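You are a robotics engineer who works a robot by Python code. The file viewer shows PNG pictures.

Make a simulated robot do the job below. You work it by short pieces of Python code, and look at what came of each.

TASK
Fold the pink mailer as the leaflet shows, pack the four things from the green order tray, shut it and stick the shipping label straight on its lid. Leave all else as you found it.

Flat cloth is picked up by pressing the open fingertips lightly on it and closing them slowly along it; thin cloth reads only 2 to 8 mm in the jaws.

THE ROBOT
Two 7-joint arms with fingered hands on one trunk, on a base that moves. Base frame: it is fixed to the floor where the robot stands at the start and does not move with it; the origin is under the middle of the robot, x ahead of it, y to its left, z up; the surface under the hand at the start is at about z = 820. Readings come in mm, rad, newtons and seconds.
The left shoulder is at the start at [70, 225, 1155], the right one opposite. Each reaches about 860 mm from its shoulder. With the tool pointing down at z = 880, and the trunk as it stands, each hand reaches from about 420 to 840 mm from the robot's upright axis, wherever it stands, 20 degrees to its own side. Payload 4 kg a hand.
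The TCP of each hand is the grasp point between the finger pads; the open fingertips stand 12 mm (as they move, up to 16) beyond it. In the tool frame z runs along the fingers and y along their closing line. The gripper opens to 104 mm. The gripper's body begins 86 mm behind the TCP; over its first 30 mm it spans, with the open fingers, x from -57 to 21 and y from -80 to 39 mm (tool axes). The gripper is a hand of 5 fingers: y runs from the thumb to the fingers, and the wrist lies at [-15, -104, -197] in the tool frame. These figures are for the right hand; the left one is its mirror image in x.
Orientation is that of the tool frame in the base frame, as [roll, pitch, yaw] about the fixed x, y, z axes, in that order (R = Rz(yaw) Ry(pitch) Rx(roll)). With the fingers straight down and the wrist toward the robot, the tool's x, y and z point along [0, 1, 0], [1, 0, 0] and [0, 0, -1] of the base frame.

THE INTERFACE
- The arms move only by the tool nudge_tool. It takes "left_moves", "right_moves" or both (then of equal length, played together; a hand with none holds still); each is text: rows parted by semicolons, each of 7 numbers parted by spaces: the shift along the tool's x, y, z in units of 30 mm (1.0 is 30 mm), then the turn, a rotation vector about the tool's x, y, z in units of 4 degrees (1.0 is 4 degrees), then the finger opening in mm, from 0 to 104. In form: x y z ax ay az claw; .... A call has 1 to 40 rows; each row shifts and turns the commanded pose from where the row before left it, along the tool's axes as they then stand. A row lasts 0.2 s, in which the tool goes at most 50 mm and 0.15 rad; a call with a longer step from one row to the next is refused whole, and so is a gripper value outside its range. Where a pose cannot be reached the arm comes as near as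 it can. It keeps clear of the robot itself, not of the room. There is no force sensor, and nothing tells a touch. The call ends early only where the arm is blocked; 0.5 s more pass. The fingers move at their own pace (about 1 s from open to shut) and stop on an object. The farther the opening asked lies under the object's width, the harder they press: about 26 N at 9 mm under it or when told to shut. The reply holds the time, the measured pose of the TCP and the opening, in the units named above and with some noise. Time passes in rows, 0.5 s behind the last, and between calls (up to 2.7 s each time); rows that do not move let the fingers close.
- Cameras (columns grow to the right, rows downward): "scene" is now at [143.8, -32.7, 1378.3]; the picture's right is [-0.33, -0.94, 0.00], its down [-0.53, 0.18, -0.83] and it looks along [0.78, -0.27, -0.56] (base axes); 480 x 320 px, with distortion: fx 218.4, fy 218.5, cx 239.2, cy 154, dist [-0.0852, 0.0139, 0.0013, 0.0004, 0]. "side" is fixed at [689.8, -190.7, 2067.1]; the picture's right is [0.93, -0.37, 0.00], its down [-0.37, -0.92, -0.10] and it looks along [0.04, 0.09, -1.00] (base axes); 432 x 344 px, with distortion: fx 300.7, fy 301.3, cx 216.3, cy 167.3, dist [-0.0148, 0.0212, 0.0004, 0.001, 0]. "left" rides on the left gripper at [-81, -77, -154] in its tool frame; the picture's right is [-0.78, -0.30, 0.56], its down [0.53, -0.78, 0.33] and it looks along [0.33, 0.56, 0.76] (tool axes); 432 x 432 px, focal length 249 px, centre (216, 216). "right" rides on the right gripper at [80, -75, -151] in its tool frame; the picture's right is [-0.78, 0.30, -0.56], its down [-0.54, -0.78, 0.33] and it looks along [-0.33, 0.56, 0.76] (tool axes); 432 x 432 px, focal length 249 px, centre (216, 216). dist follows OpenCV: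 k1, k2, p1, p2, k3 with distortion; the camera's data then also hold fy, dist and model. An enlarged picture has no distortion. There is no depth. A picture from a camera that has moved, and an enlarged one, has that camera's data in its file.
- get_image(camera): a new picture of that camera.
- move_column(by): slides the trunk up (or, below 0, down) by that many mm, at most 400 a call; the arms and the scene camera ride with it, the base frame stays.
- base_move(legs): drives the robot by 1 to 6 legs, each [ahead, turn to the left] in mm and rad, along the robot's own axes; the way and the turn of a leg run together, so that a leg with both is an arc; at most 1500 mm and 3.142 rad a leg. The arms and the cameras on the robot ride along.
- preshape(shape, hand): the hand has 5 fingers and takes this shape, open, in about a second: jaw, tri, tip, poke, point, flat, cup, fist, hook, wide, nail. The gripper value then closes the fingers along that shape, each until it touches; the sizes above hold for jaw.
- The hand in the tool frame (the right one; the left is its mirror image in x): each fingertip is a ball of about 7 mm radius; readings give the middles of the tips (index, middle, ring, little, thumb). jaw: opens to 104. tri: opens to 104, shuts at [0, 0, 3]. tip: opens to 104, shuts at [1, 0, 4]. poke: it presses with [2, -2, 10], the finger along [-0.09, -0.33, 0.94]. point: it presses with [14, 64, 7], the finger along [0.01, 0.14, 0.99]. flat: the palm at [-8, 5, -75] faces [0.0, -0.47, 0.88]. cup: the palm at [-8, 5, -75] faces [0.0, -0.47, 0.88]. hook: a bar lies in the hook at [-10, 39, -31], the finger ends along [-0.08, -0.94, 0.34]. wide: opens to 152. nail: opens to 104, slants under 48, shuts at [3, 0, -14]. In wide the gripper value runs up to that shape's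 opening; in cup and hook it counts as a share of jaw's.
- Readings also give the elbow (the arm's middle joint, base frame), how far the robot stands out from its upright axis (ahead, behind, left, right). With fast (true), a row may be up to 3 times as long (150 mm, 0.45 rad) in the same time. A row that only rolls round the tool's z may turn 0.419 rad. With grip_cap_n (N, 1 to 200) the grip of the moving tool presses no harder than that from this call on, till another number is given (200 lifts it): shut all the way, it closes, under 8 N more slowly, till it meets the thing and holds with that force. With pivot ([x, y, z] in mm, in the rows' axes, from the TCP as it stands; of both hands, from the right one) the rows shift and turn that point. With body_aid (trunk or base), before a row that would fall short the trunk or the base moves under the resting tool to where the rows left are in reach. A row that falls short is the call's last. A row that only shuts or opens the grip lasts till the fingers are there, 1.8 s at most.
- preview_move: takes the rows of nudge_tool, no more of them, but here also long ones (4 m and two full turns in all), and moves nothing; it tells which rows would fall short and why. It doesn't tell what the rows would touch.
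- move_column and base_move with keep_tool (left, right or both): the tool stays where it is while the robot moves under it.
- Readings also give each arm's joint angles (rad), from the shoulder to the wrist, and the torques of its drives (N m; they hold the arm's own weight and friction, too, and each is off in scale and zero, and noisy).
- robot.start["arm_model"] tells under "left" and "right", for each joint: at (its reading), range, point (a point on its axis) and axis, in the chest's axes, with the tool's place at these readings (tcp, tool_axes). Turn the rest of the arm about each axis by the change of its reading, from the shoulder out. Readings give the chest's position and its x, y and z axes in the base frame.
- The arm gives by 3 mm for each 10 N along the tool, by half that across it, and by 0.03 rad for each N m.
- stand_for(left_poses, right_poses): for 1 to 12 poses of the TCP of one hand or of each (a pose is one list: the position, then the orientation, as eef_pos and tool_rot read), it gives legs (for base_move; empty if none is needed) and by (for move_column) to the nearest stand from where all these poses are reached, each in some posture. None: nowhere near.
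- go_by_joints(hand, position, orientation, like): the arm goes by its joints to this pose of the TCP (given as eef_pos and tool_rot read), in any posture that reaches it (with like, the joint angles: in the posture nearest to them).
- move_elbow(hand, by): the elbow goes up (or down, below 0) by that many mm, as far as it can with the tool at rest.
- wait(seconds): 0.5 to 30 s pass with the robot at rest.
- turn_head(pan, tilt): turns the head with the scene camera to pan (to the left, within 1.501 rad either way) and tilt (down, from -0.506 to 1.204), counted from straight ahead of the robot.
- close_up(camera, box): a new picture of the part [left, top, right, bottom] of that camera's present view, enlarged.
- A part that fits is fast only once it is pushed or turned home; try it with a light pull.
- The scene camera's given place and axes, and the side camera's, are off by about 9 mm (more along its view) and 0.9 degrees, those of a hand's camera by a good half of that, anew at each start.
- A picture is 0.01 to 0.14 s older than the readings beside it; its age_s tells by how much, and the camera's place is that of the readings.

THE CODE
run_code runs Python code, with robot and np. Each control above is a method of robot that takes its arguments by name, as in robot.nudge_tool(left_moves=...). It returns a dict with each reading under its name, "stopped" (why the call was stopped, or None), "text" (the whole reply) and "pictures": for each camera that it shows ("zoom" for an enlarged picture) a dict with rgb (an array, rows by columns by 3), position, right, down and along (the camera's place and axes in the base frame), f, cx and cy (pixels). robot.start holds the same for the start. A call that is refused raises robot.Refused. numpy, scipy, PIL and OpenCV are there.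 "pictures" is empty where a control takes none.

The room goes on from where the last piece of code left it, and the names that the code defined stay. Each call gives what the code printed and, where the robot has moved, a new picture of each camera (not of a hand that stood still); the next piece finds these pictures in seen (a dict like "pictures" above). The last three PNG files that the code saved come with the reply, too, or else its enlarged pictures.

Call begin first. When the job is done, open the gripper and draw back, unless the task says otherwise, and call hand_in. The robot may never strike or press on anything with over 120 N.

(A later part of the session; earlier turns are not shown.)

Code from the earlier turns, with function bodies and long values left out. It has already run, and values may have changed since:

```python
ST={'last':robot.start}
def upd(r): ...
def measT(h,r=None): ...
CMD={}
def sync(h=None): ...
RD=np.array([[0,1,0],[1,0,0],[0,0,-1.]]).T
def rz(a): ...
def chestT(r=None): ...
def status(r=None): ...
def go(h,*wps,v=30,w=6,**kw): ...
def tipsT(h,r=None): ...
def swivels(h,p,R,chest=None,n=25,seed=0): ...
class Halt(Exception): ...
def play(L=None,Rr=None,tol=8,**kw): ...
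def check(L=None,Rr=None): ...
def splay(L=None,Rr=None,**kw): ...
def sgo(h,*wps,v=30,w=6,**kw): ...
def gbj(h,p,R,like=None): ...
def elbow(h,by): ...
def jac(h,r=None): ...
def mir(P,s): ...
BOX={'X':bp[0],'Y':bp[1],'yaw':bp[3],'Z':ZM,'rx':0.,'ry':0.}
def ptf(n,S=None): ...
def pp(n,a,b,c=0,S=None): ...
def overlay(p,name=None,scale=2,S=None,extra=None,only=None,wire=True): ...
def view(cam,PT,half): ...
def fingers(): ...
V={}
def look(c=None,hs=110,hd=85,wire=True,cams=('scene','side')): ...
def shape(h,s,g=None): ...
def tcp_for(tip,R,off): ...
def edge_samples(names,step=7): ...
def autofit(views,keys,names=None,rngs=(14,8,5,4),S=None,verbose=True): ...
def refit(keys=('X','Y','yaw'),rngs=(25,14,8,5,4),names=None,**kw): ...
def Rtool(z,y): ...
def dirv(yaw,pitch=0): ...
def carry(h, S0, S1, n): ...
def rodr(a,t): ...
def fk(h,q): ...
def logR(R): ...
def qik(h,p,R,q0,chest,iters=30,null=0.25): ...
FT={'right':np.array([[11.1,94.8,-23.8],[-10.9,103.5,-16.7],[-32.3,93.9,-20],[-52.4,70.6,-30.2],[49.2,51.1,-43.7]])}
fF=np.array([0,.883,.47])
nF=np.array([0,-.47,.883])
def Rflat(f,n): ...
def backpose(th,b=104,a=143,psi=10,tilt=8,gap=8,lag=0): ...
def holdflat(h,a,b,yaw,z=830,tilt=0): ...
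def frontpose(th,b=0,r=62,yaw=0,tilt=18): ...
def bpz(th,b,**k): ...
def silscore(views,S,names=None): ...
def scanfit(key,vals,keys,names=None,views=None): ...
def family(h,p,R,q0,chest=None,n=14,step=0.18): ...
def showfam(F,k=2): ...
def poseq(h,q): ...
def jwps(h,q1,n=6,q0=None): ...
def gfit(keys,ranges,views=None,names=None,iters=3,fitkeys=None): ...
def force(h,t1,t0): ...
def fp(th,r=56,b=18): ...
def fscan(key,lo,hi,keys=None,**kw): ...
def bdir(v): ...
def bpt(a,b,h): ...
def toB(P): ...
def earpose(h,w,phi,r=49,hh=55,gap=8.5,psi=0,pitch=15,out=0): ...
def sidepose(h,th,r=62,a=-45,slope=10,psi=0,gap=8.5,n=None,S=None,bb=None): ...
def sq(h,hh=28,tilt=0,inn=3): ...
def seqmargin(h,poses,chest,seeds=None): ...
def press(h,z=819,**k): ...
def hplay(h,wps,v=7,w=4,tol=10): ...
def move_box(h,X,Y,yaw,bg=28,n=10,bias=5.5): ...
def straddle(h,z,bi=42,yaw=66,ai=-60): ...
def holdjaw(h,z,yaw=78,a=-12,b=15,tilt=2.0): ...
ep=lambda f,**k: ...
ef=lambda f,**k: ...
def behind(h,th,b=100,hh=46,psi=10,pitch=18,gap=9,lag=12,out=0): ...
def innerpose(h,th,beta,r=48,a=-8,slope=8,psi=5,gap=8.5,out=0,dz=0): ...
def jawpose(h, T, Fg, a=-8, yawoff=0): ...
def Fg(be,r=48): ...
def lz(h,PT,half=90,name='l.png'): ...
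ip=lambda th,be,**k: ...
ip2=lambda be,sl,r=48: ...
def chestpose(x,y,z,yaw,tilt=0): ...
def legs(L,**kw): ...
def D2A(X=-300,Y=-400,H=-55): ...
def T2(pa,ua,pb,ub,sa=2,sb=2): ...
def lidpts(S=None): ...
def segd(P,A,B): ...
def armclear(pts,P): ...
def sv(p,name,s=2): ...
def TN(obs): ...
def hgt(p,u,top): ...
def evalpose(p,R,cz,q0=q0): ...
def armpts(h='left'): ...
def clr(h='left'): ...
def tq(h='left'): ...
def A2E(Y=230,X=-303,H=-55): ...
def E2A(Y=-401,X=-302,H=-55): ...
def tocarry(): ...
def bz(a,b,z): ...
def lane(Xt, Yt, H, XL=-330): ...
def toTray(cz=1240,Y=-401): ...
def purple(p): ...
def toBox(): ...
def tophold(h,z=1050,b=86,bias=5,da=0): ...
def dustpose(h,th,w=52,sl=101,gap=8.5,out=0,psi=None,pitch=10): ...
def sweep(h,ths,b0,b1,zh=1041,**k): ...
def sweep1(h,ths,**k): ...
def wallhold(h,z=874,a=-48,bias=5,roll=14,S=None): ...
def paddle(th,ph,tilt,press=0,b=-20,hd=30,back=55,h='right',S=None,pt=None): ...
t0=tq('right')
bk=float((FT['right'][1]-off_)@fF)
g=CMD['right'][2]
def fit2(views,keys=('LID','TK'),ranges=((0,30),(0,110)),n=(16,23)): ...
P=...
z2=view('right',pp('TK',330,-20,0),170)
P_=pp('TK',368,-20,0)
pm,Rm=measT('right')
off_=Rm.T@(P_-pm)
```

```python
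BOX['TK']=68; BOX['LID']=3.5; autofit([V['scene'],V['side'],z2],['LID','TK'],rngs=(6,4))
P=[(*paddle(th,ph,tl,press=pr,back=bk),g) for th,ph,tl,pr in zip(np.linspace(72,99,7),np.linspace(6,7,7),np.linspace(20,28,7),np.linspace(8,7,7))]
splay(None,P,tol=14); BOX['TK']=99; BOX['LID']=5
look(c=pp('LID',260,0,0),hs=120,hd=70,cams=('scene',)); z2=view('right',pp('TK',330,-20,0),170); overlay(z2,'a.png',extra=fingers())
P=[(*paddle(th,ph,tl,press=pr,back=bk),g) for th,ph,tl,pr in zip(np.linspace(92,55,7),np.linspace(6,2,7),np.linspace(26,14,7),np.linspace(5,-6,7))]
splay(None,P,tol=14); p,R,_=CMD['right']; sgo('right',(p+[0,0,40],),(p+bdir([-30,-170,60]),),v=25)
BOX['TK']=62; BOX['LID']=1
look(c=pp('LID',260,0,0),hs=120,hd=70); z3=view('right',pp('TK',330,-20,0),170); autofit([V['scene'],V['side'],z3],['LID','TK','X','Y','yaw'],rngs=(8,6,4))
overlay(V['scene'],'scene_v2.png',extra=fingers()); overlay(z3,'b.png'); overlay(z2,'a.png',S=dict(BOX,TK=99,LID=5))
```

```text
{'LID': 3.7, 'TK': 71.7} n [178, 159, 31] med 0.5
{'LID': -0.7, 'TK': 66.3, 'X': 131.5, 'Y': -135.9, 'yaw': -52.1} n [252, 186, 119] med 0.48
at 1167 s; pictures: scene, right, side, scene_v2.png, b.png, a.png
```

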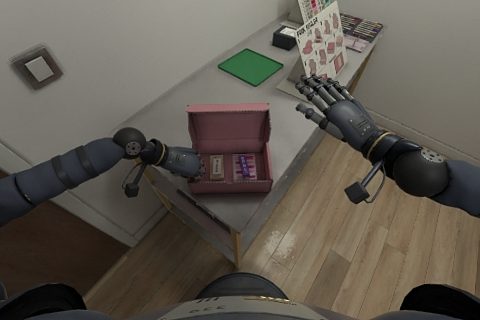

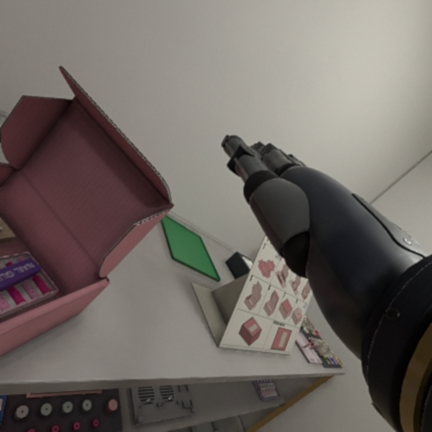

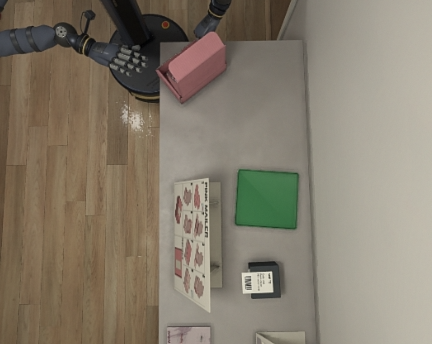

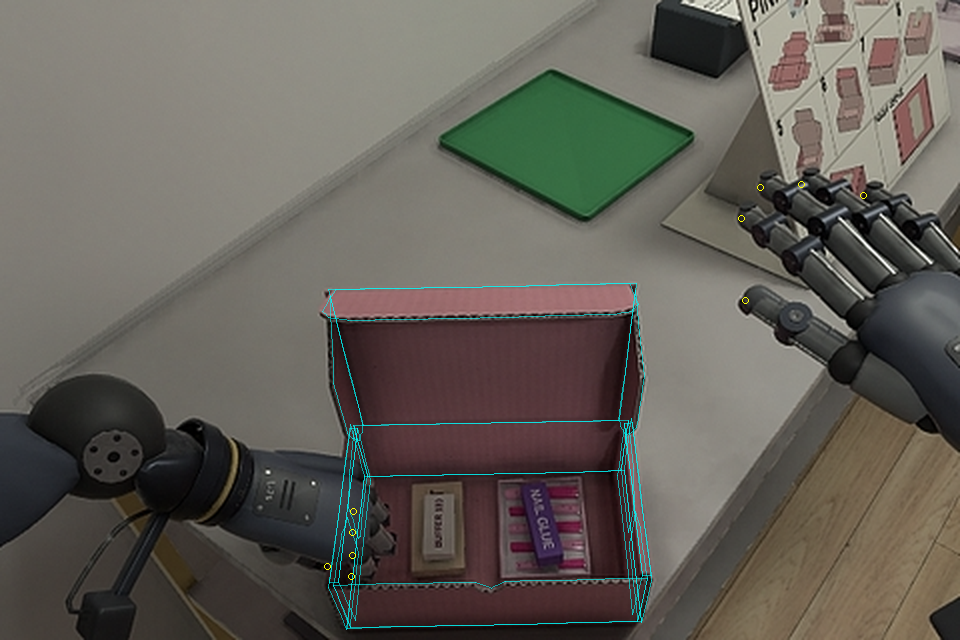

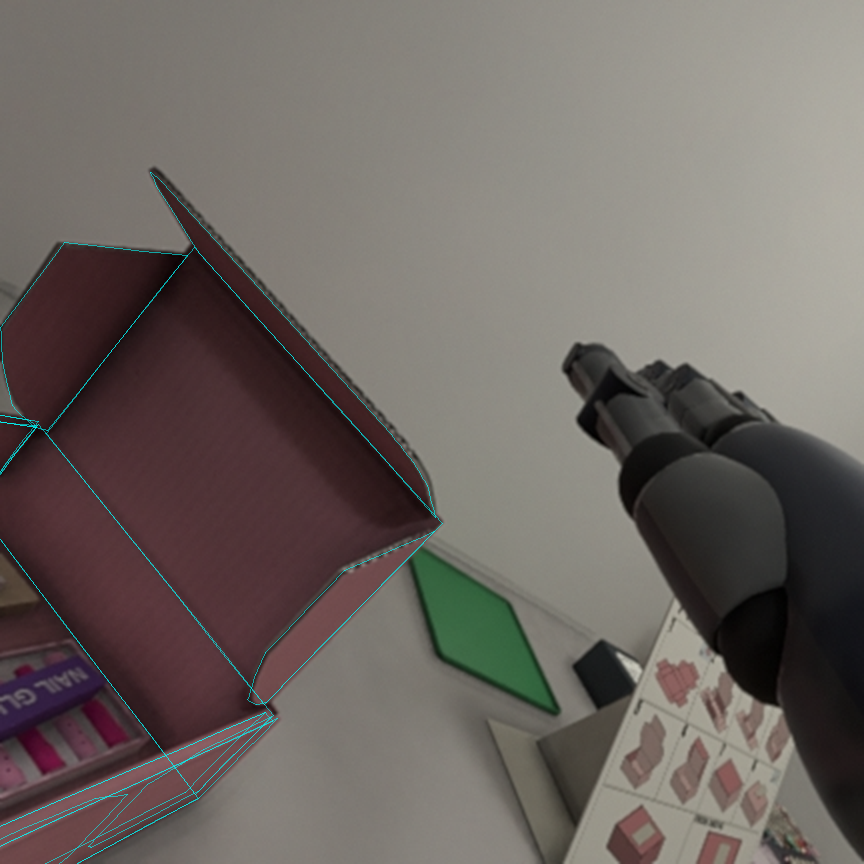

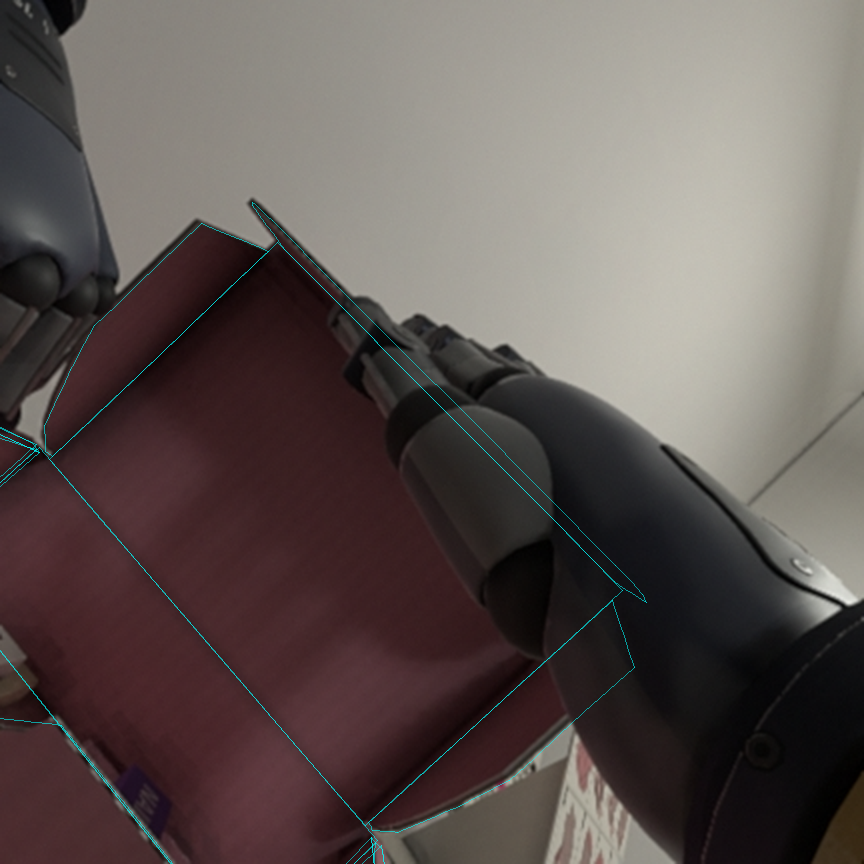

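```python
go('left',(None,None,36)); p,R,_=CMD['left']; sgo('left',(p+[0,0,60],),(p+bdir([-20,90,110]),rz(BOX['yaw']-70)@RD),v=15)
look(c=pp('LID',260,0,0),hs=120,hd=70); autofit([V['scene'],V['side']],['LID','X','Y','yaw'],rngs=(8,6,4))
Ept=lambda S: pp('LID',300,-15,0,S)+bdir([0.8,0,1.5])
def lidpad(ph,press=0,tilt=None,hd=30,back=50):
    if tilt is None: tilt=np.interp(ph,[0,35,90],[-31,-2,2])
    return paddle(66,ph,tilt,press=press,back=back,hd=hd,pt=Ept)
p,R=lidpad(0,press=-35); g=CMD['right'][2]
sgo('right',(p+bdir([0,-60,50]),R),(p,),v=25,w=6); sgo('right',lidpad(0,press=-2),v=7)
P=[(*lidpad(ph,press=4),g) for ph in np.linspace(2,34,12)]
splay(None,P); status(); BOX['LID']=32
look(c=pp('LID',220,0,0),hs=110,hd=70); z3=view('left',pp('LID',200,110,20),120); autofit([V['scene'],V['side']],['LID','X','Y','yaw'],rngs=(10,6,4))
for k in ('scene','side'): overlay(V[k],k+'_v.png',extra=fingers())
overlay(z3,'b.png',wire=False)
```

```text
{'LID': -0.2, 'X': 133.5, 'Y': -134.7, 'yaw': -52.2} n [228, 185] med 0.45
t 1177.8 stopped: None
L [255.6  44.4 979.2] err [ 0.7 -2.3 -2.8] [-0.2 -0.1  0. ] open 35.5 jaw q [ 0.87  1.27 -1.03  2.07  1.66 -0.97 -0.56] elb [ 337.  436. 1188.]
R [  90.3 -111.   959.8] err [0.4 3.8 0.1] [ 0.1 -0.3  0.2] open 95.6 flat q [ 0.89  0.65 -1.49  2.23 -0.05 -1.07  1.25] elb [-349. -223. 1087.]
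chest [-190.5  247.6 1257. ] hd -53.3
{'LID': 30.5, 'X': 131.7, 'Y': -131.5, 'yaw': -51.1} n [156, 202] med 0.62
at 1178 s; pictures: scene, right, left, side, scene_v.png, side_v.png, b.png
```

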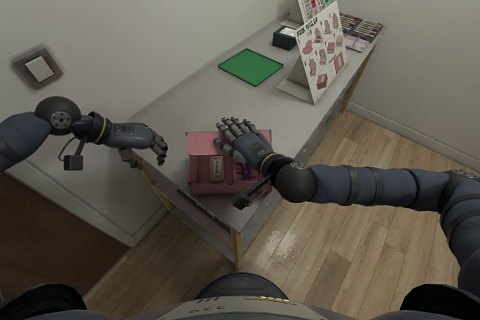

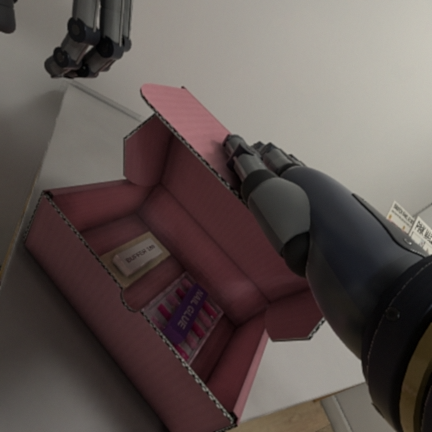

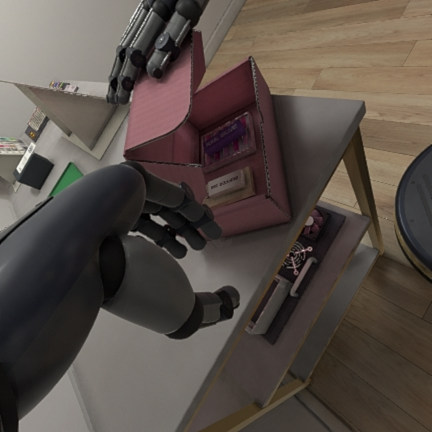

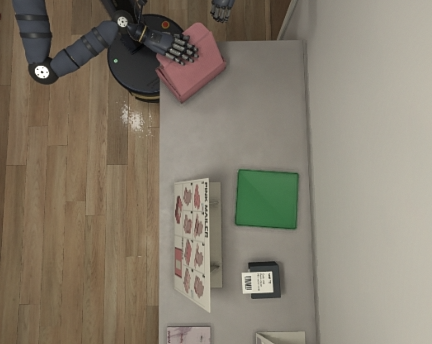

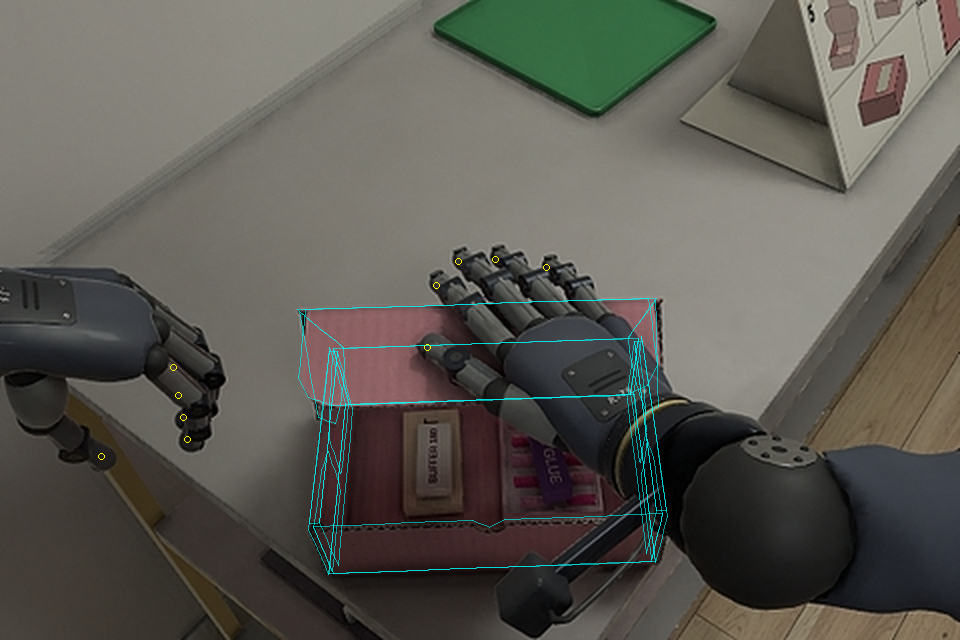

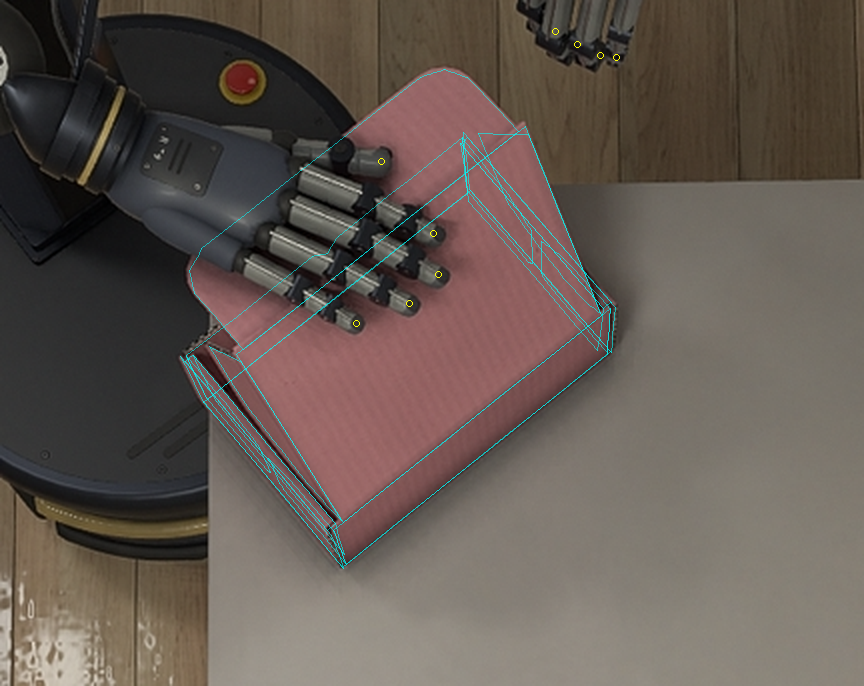

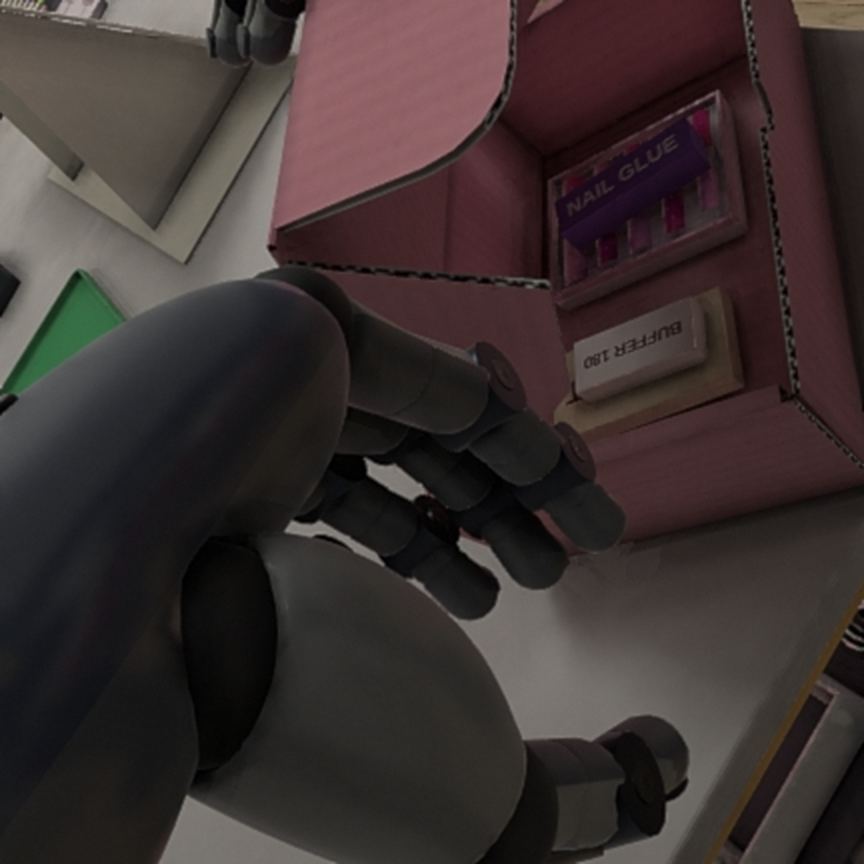

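```python
t0=tq('right')
P=[(*lidpad(ph,press=5),g) for ph in np.linspace(34,50,7)]
splay(None,P); status(); print(force('right',tq('right'),t0)); BOX['LID']=48
look(c=pp('LID',220,0,0),hs=110,hd=70); z3=view('left',pp('base',0,110,73),120); autofit([V['scene'],V['side']],['LID','X','Y','yaw'],rngs=(10,6,4))
overlay(V['side'],'side_v.png',wire=False)
overlay(z3,'b.png',wire=False); lz('right',pp('base',0,-110,73),130,'a.png')
```

```text
t 1179.7 stopped: None
L [255.4  44.6 979.3] err [ 0.5 -2.2 -2.7] [-0.2 -0.1  0. ] open 35.5 jaw q [ 0.87  1.27 -1.03  2.07  1.66 -0.96 -0.56] elb [ 335.  436. 1193.]
R [ 69.4 -85.2 930.2] err [-0.1  4.7  0.4] [ 0.2 -0.3  0.3] open 0.1 flat q [ 0.78  0.67 -1.54  2.25 -0.24 -1.07  1.29] elb [-367. -208. 1064.]
chest [-190.8  247.8 1258. ] hd -53.3
[ 2.7 -0.9  1.4]
{'LID': 47.5, 'X': 131.3, 'Y': -131.5, 'yaw': -51.0} n [194, 190] med 0.66
at 1180 s; pictures: scene, right, side, side_v.png, b.png, a.png
```

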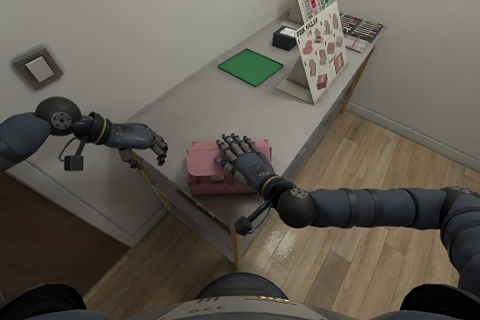

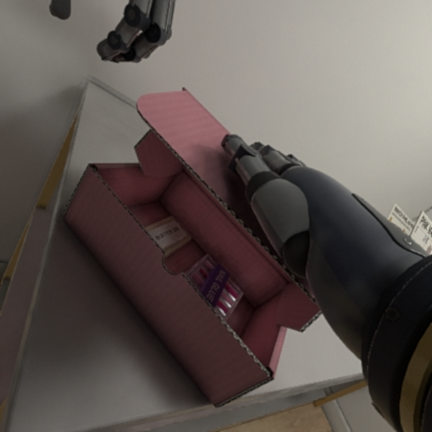

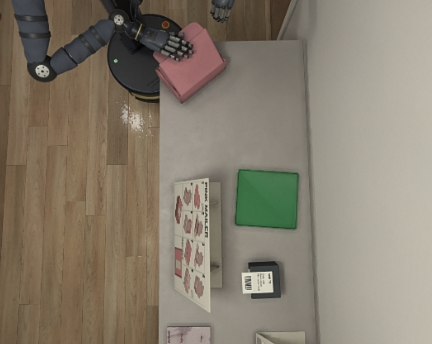

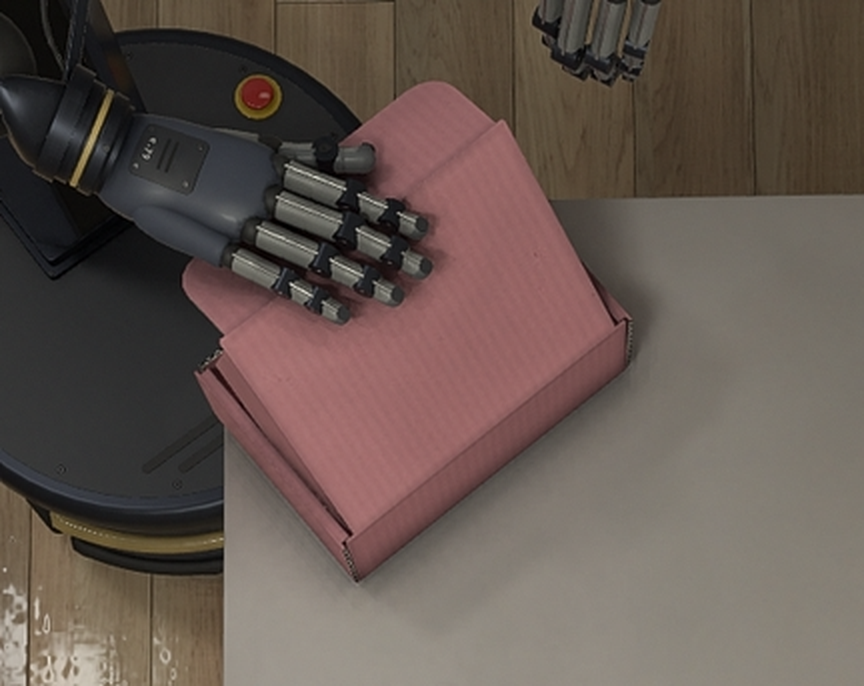

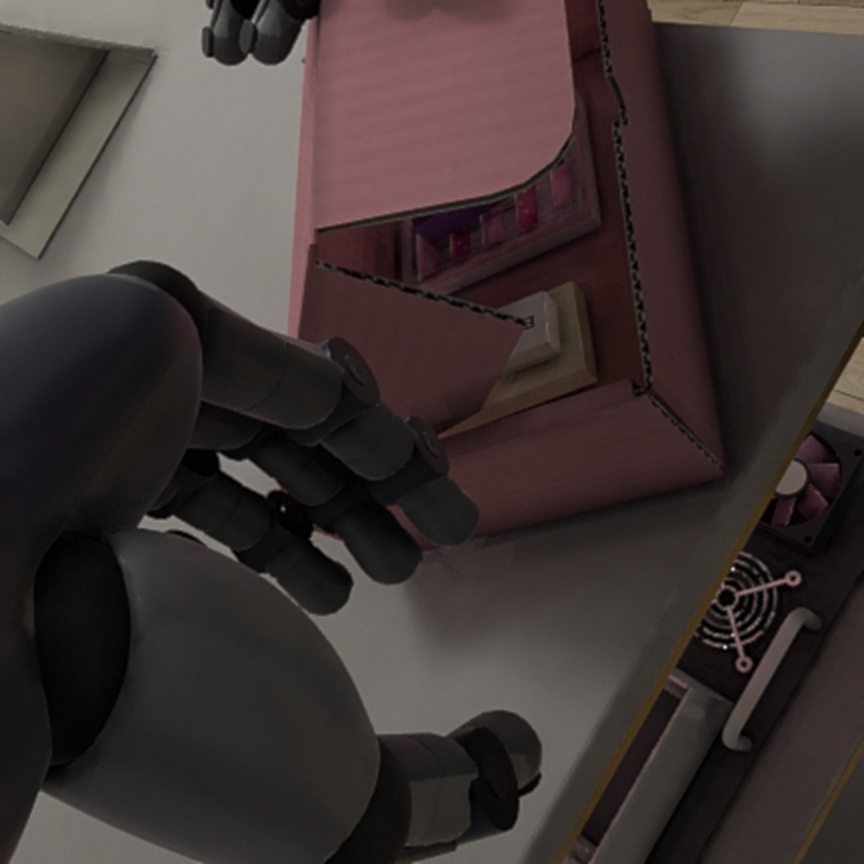

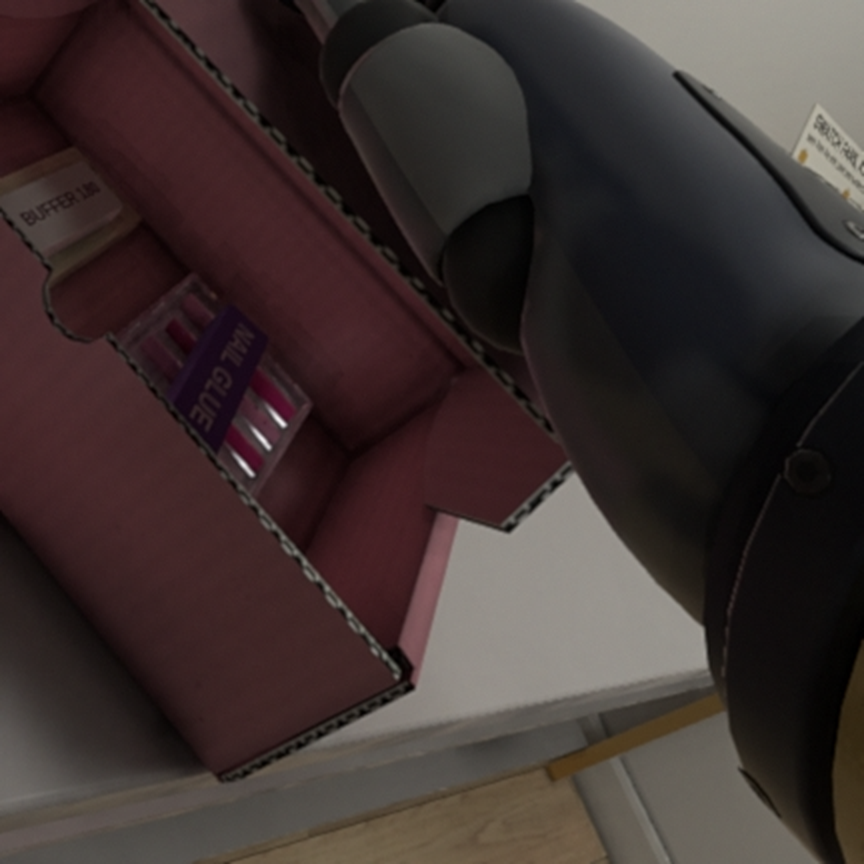

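```python
P=[(*lidpad(ph,press=5),g) for ph in np.linspace(53,80,10)]
splay(None,P); print(force('right',tq('right'),t0)); BOX['LID']=78
look(c=pp('LID',220,0,0),hs=110,hd=70); z3=view('right',pp('base',-77,0,73),150); autofit([V['scene'],V['side']],['LID','X','Y','yaw'],rngs=(10,6,4)); overlay(z3,'a.png')
upd(robot.wait(seconds=10))
P=[(*lidpad(ph,press=pr),g) for ph,pr in zip(np.linspace(76,38,11),np.linspace(4,-8,11))]
splay(None,P); p,R,_=CMD['right']; sgo('right',(p+[0,0,40],),(p+bdir([-10,-150,90]),),v=25)
BOX['LID']=48
look(c=pp('LID',220,0,0),hs=110,hd=70); z4=view('right',pp('LID',260,0,0),170); gfit(['LID','TK'],[12,6],views=[V['scene'],V['side'],z4],fitkeys=['LID','TK','X','Y','yaw'])
```

```text
[ 6.4 -3.  -0.8]
{'LID': 74.4, 'X': 131.2, 'Y': -131.5, 'yaw': -51.3} n [142, 211] med 0.62
{'LID': 64.2, 'TK': 60.5, 'X': 129.6, 'Y': -131.5, 'yaw': -51.4} n [233, 182, 178] med 0.45
at 1197 s; pictures: scene, right, side, a.png, scene_v.png, side_v.png
```

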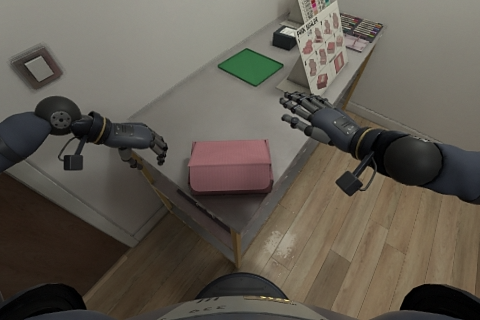

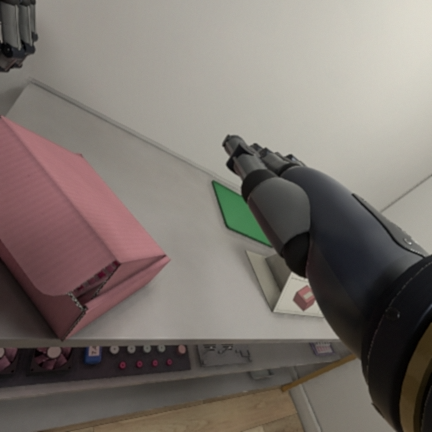

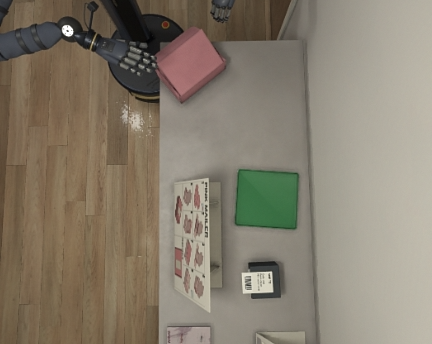

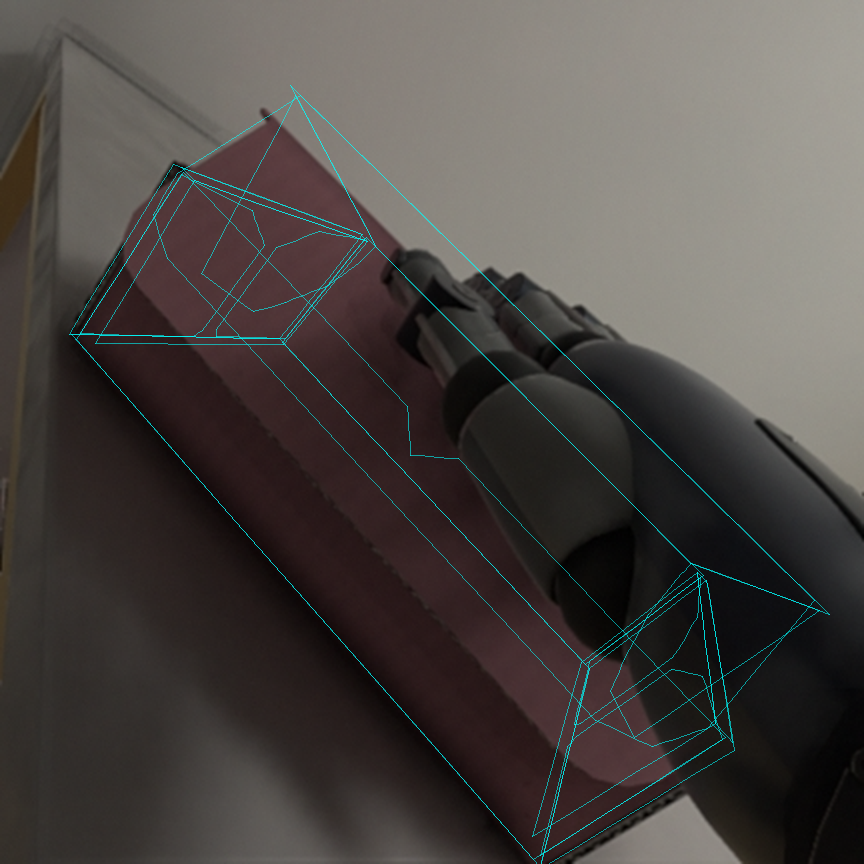

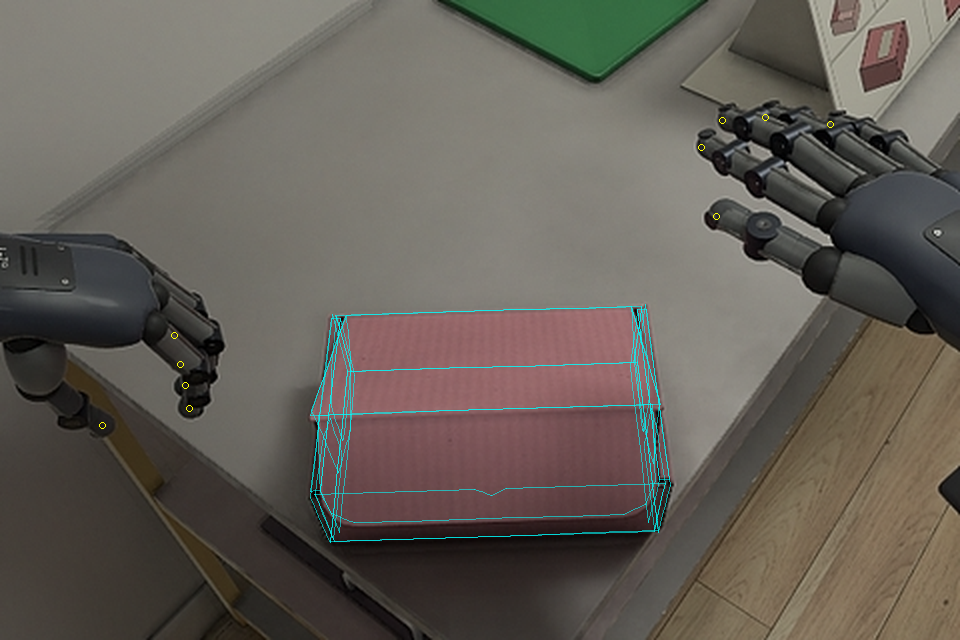

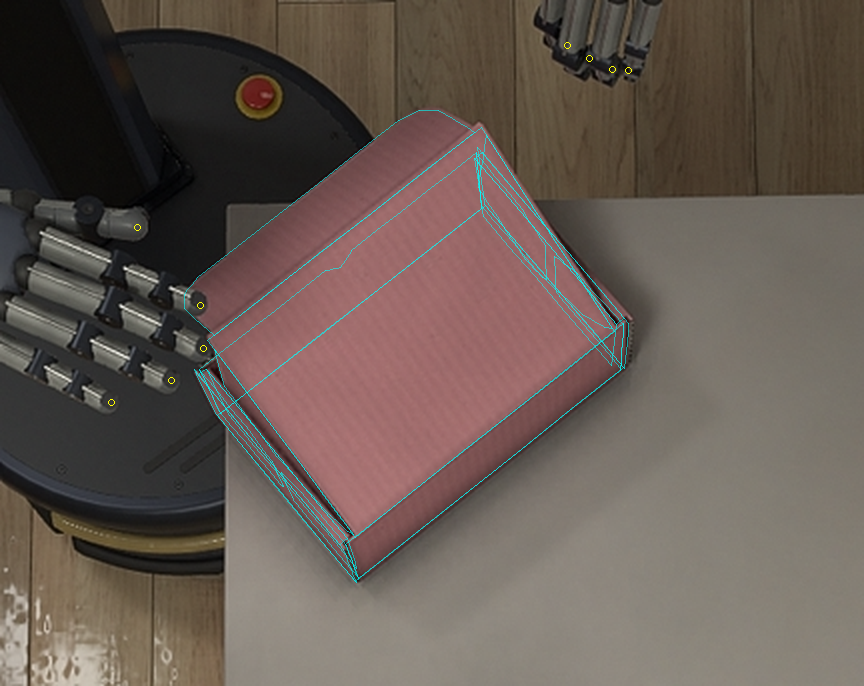

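```python
overlay(z4,'c.png')
def rock(ph,gapb=0,b=-6,hf=59,sep=117,lift=0):
    S=dict(BOX,LID=ph); Fg=np.array([78.5+7+gapb,0,hf])
    ss=np.linspace(60,140,161); Ts=np.array([toB(pp('LID',150.5+s_,0,-8.5,S)) for s_ in ss]); k=np.argmin(np.abs(np.linalg.norm(Ts-Fg,axis=1)-sep)); T=Ts[k]
    y=(Fg-T)/np.linalg.norm(Fg-T); z=np.array([y[2],0,-y[0]]); mid=(Fg+T)/2-3*z+0.5*y; mid[1]=b; mid[2]+=lift
    return bpt(*mid),Rtool(bdir(z),bdir(y)),float(np.linalg.norm(Fg-T)-15)
def funnel(a,hh,b=8,pitch=56,hd=0):
    z=dirv(BOX['yaw']+hd,pitch); y=dirv(BOX['yaw']+hd,pitch-90); R=Rtool(z,y)
    return tcp_for(bpt(a,b,hh),R,[0,7,4]),R,0
c,C=chestT()
m,qs,ms=seqmargin('left',[rock(53,20,lift=60)[:2],rock(53)[:2],rock(70)[:2],rock(90)[:2]],(c,C),[np.array(ST['last']['left_joint angles'])]); print(np.round(ms,2))
for q in qs: pts=c+fk('left',q)[2]@C.T; print(np.round(q,1),np.round(toB(pts[3])),np.round(toB(pts[5])))
m,qs,ms=seqmargin('right',[funnel(-140,150)[:2],funnel(-130,90)[:2],funnel(-77,82)[:2]],(c,C),[np.array(ST['last']['right_joint angles'])]); print(np.round(ms,2))
for q in qs: pts=c+fk('right',q)[2]@C.T; print(np.round(q,1),np.round(toB(pts[3])),np.round(toB(pts[5])))
print(toB(pp('TK',368,0,0)))
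```

```text
[0.2 0.2 0.3 0.4]
[ 1.4  0.2 -1.5  1.1  1.5 -1.6  0.9] [-93. 249. 391.] [104.   9. 377.]
[ 1.4  0.2 -1.6  1.   1.5 -1.5  0.9] [-95. 235. 369.] [111.   9. 315.]
[ 1.4  0.3 -1.7  1.4  1.3 -1.3  1.2] [-101.  277.  373.] [ 44.   9. 313.]
[ 1.3  0.4 -1.7  1.7  0.9 -1.3  1.5] [-110.  302.  358.] [-33.   9. 288.]
[0.2 0.2 0.2]
[ 0.1  0.2 -1.3  2.3 -1.  -1.6  1. ] [-395. -276.  107.] [-345.   -7.  255.]
[ 0.1  0.2 -1.3  2.1 -1.1 -1.5  1.2] [-412. -295.  108.] [-335.   -7.  195.]
[ 0.2  0.2 -1.3  2.  -0.9 -1.4  1.2] [-369. -297.  114.] [-282.   -7.  187.]
[-113.     0.   100.8]
at 1197 s; pictures: c.png
```

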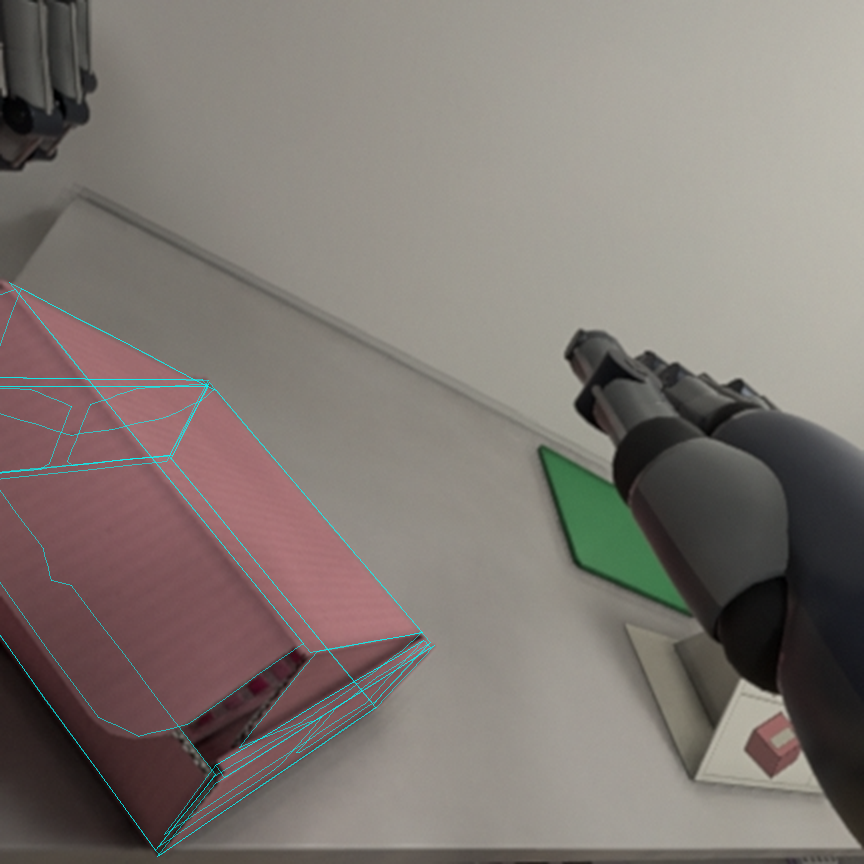

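```python
legs([(-30,0)]); upd(robot.wait(seconds=1)); sync()
p,R,g=rock(53,18,lift=70)
sgo('left',(bz(0,190,1080),rz(BOX['yaw']-40)@RD,g),(p+bdir([0,80,20]),R),(p,),v=25,w=6)
sgo('left',rock(53,12),v=12); print(toB(tipsT('left')))
sgo('right',(bz(-120,-230,1060),),v=25); shape('right','jaw'); go('right',(None,None,0),grip_cap_n=200)
p,R,g=funnel(-135,150,pitch=58,hd=25)
sgo('right',(p+bdir([0,-90,20]),R),v=25,w=6); sgo('right',funnel(-135,130,pitch=58),funnel(-130,93,pitch=58),v=15); status(); print(toB(tipsT('right')))
look(c=pp('base',0,0,90),hs=100,hd=70); z4=view('right',pp('base',-90,0,90),130); overlay(z4,'a.png',extra=fingers())
```

```text
base [-208.6  273.   -53.4] None
[[ 96.5 -15.1  58.8]
 [ 98.1   2.7  57.6]
 [101.6  19.6  60. ]
 [110.9  33.6  75.5]
 [ 11.6  -8.6 135.5]]
Traceback (most recent call last):
  File "code151", line 5, in <module>
    sgo('right',(bz(-120,-230,1060),),v=25); shape('right','jaw'); go('right',(None,None,0),grip_cap_n=200)
    ~~~^^^^^^^^^^^^^^^^^^^^^^^^^^^^^^^^^^^^
  File "code20", line 29, in sgo
    P=path(h,wps,v,w); return splay(P if h=='left' else None,P if h=='right' else None,**kw)
                              ~~~~~^^^^^^^^^^^^^^^^^^^^^^^^^^^^^^^^^^^^^^^^^^^^^^^^^^^^^^^^^
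  File "code20", line 27, in splay
    check(L,Rr); return play(L,Rr,**kw)
    ~~~~~^^^^^^
  File "code20", line 25, in check
    if 'every row' not in t: raise Halt('NOT MOVED '+t.split('\n')[0][:400])
                             ^^^^^^^^^^^^^^^^^^^^^^^^^^^^^^^^^^^^^^^^^^^^^^^
Halt: NOT MOVED right hand would fall short: row 1, 2, 3 (row 1: joint 4 at its end (1 is at the shoulder); short by 12.0 mm and 0.0 rad; the last pose is in reach with the trunk moved by 50.0 mm; with body_aid the robot looks for a place from which the rows are in reach)
at 1205 s; pictures: scene, right, left, side
```

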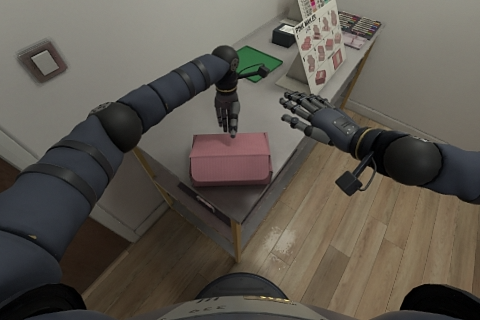

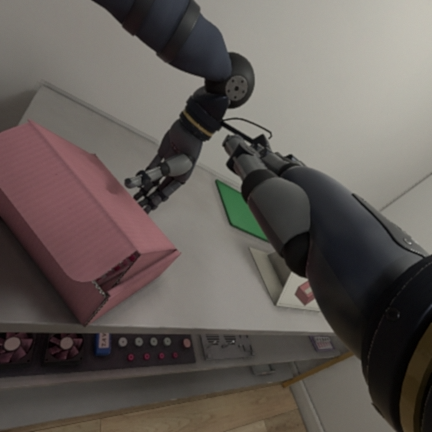

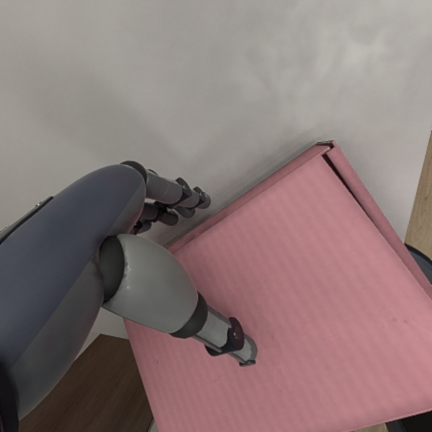

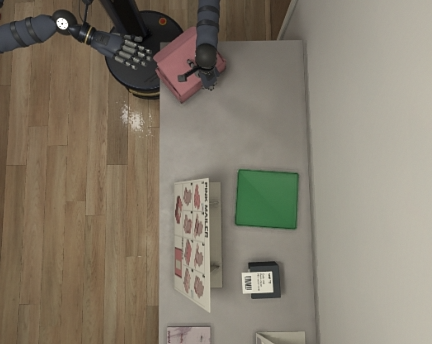

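```python
print(toB(CMD['right'][0])); shape('right','jaw'); go('right',(None,None,0),grip_cap_n=200)
p1,R1,_=funnel(-90,150,b=-190,pitch=58,hd=25); p2,R2,_=funnel(-135,115,b=-110,pitch=58,hd=15)
sgo('right',(p1,R1),(p2,R2),v=20,w=6); status()
sgo('right',funnel(-134,110,pitch=58),funnel(-130,93,pitch=58),v=15); status(); print(toB(tipsT('right')))
look(c=pp('base',0,0,90),hs=100,hd=70); z4=view('right',pp('base',-90,0,90),130); overlay(z4,'a.png',extra=fingers())
```

```text
[ -89.3 -168.4  231.5]
t 1212.9 stopped: None
L [ 158.7 -180.4  921. ] err [-0.9 -1.6 -0.9] [-0.1 -0.2 -0.1] open 99.8 jaw q [ 1.25  0.07 -1.29  0.83  1.21 -1.59  0.74] elb [ 206.  101. 1158.]
R [-46.5 -88.8 937.9] err [0.6 0.9 0.7] [ 0.1 -0.1  0.1] open 0.2 jaw q [ 0.45  0.87 -1.44  2.45 -0.61 -1.25  1.39] elb [-479. -144. 1054.]
chest [-207.9  271.3 1257.6] hd -53.3
t 1215.6 stopped: None
L [ 158.8 -180.4  920.8] err [-0.8 -1.6 -1.1] [ 0.  -0.1 -0.1] open 99.8 jaw q [ 1.25  0.07 -1.29  0.83  1.21 -1.59  0.74] elb [ 206.  101. 1158.]
R [ 49.9 -18.2 916.2] err [0.2 0.3 1. ] [ 0.2 -0.2 -0. ] open 0.2 jaw q [ 0.39  0.26 -1.48  2.11 -0.79 -1.67  1.3 ] elb [-322.  -60.  961.]
chest [-207.7  271.4 1257.6] hd -53.3
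[[-133.7   15.1   91. ]
 [-135.3   -3.7   91.3]
 [-135.   -18.7   95.1]
 [-100.5  -34.8  138.1]
 [-137.7    7.2   94.1]]
at 1216 s; pictures: scene, right, side, scene_v.png, side_v.png, a.png
```

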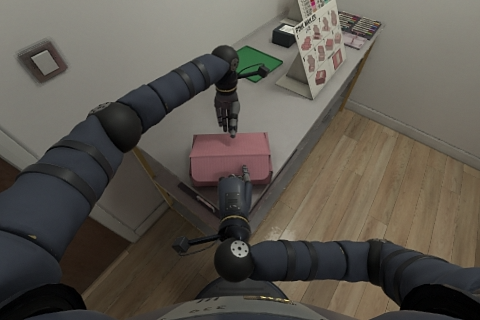

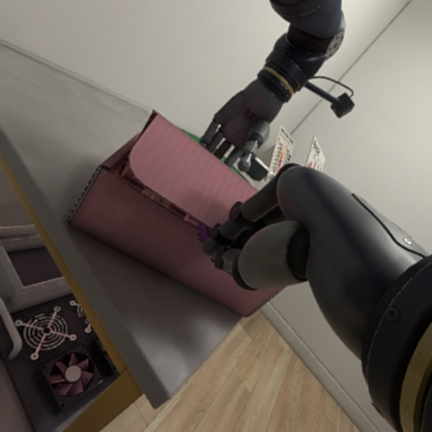

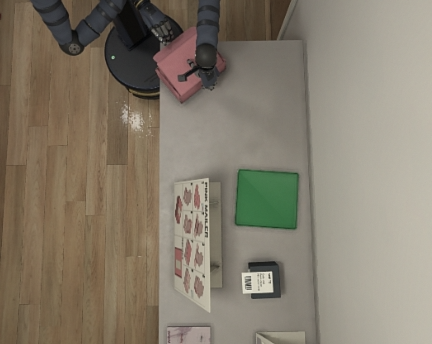

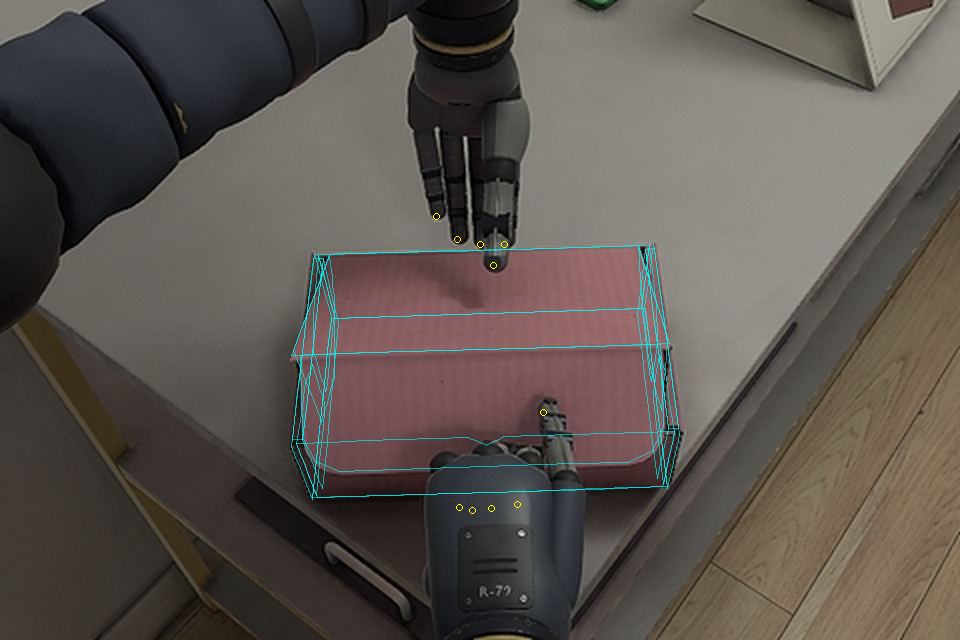

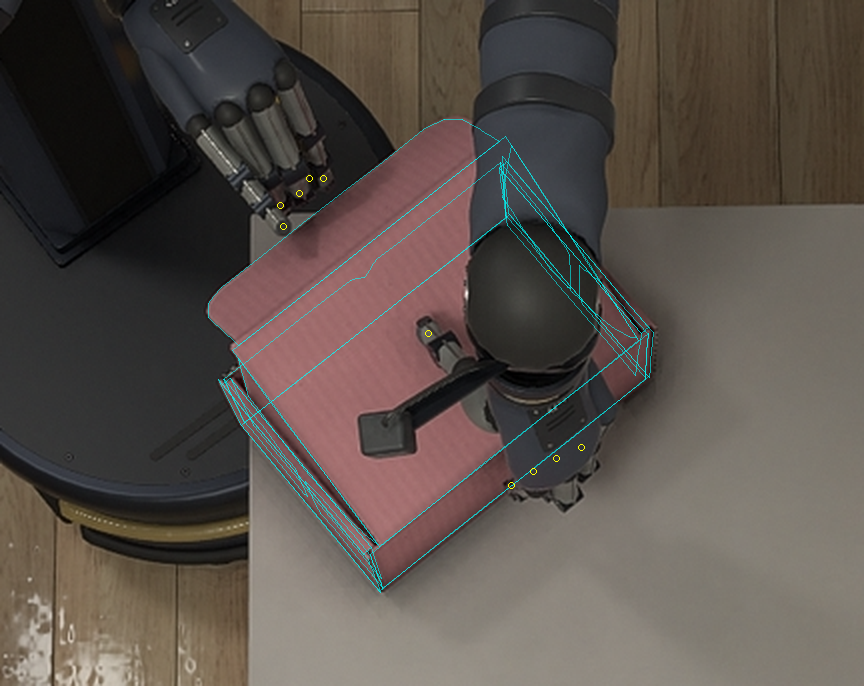

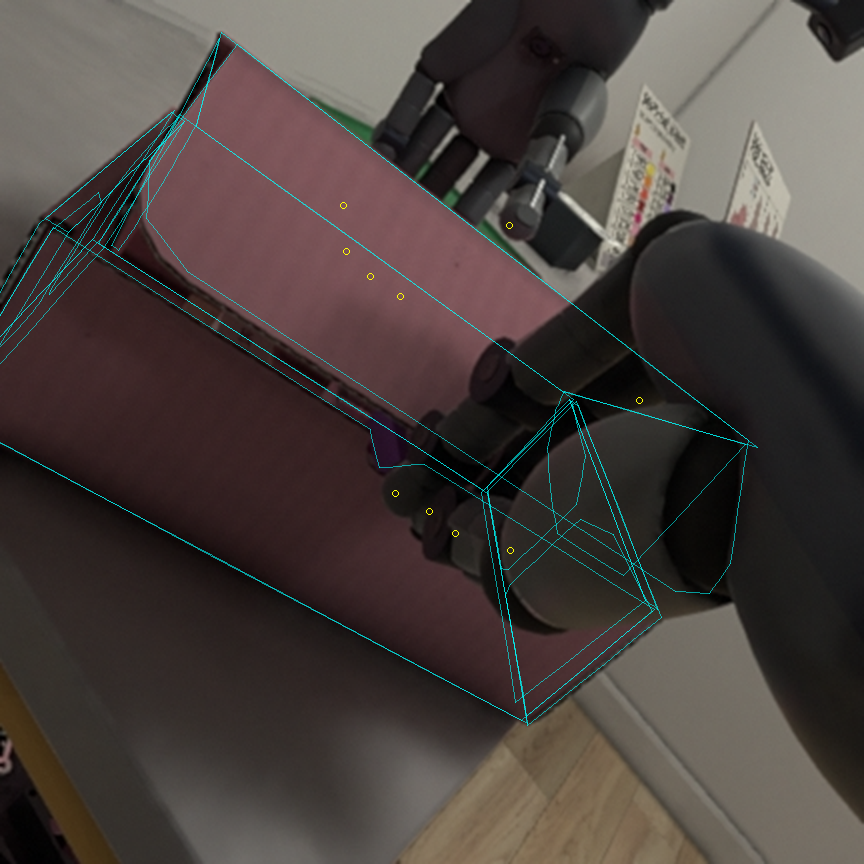

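```python
sgo('right',funnel(-150,100,pitch=58),v=10)
go('right',(None,None,25)); print(toB(tipsT('right')))
go('right',(None,None,5)); pm,Rm=measT('right'); print((tipsT('right')-pm)@Rm, ST['last']['right_opening'])
BOX['TK']=64; autofit([V['scene'],V['side'],z4],['LID','TK','X','Y','yaw'],rngs=(6,4)); print(toB(pp('TK',368,0,0)))
z4=view('right',pp('base',-90,0,90),130); overlay(z4,'a.png',extra=fingers())
```

```text
[[-138.9   13.3  106.8]
 [-139.3   -4.3  106.7]
 [-139.4  -21.   109.8]
 [-144.6  -34.2  121.3]
 [-172.8    7.7   87. ]]
[[  6.1   8.    3. ]
 [-10.    8.8   3.9]
 [-28.3  10.2   1.1]
 [-42.6  12.2 -11.7]
 [ -0.2  -8.1   2.2]] 5.8
{'LID': 64.1, 'TK': 60.9, 'X': 130.1, 'Y': -131.1, 'yaw': -51.1} n [228, 145, 133] med 0.44
[-112.7   -0.   100.7]
at 1219 s; pictures: scene, right, side, a.png
```

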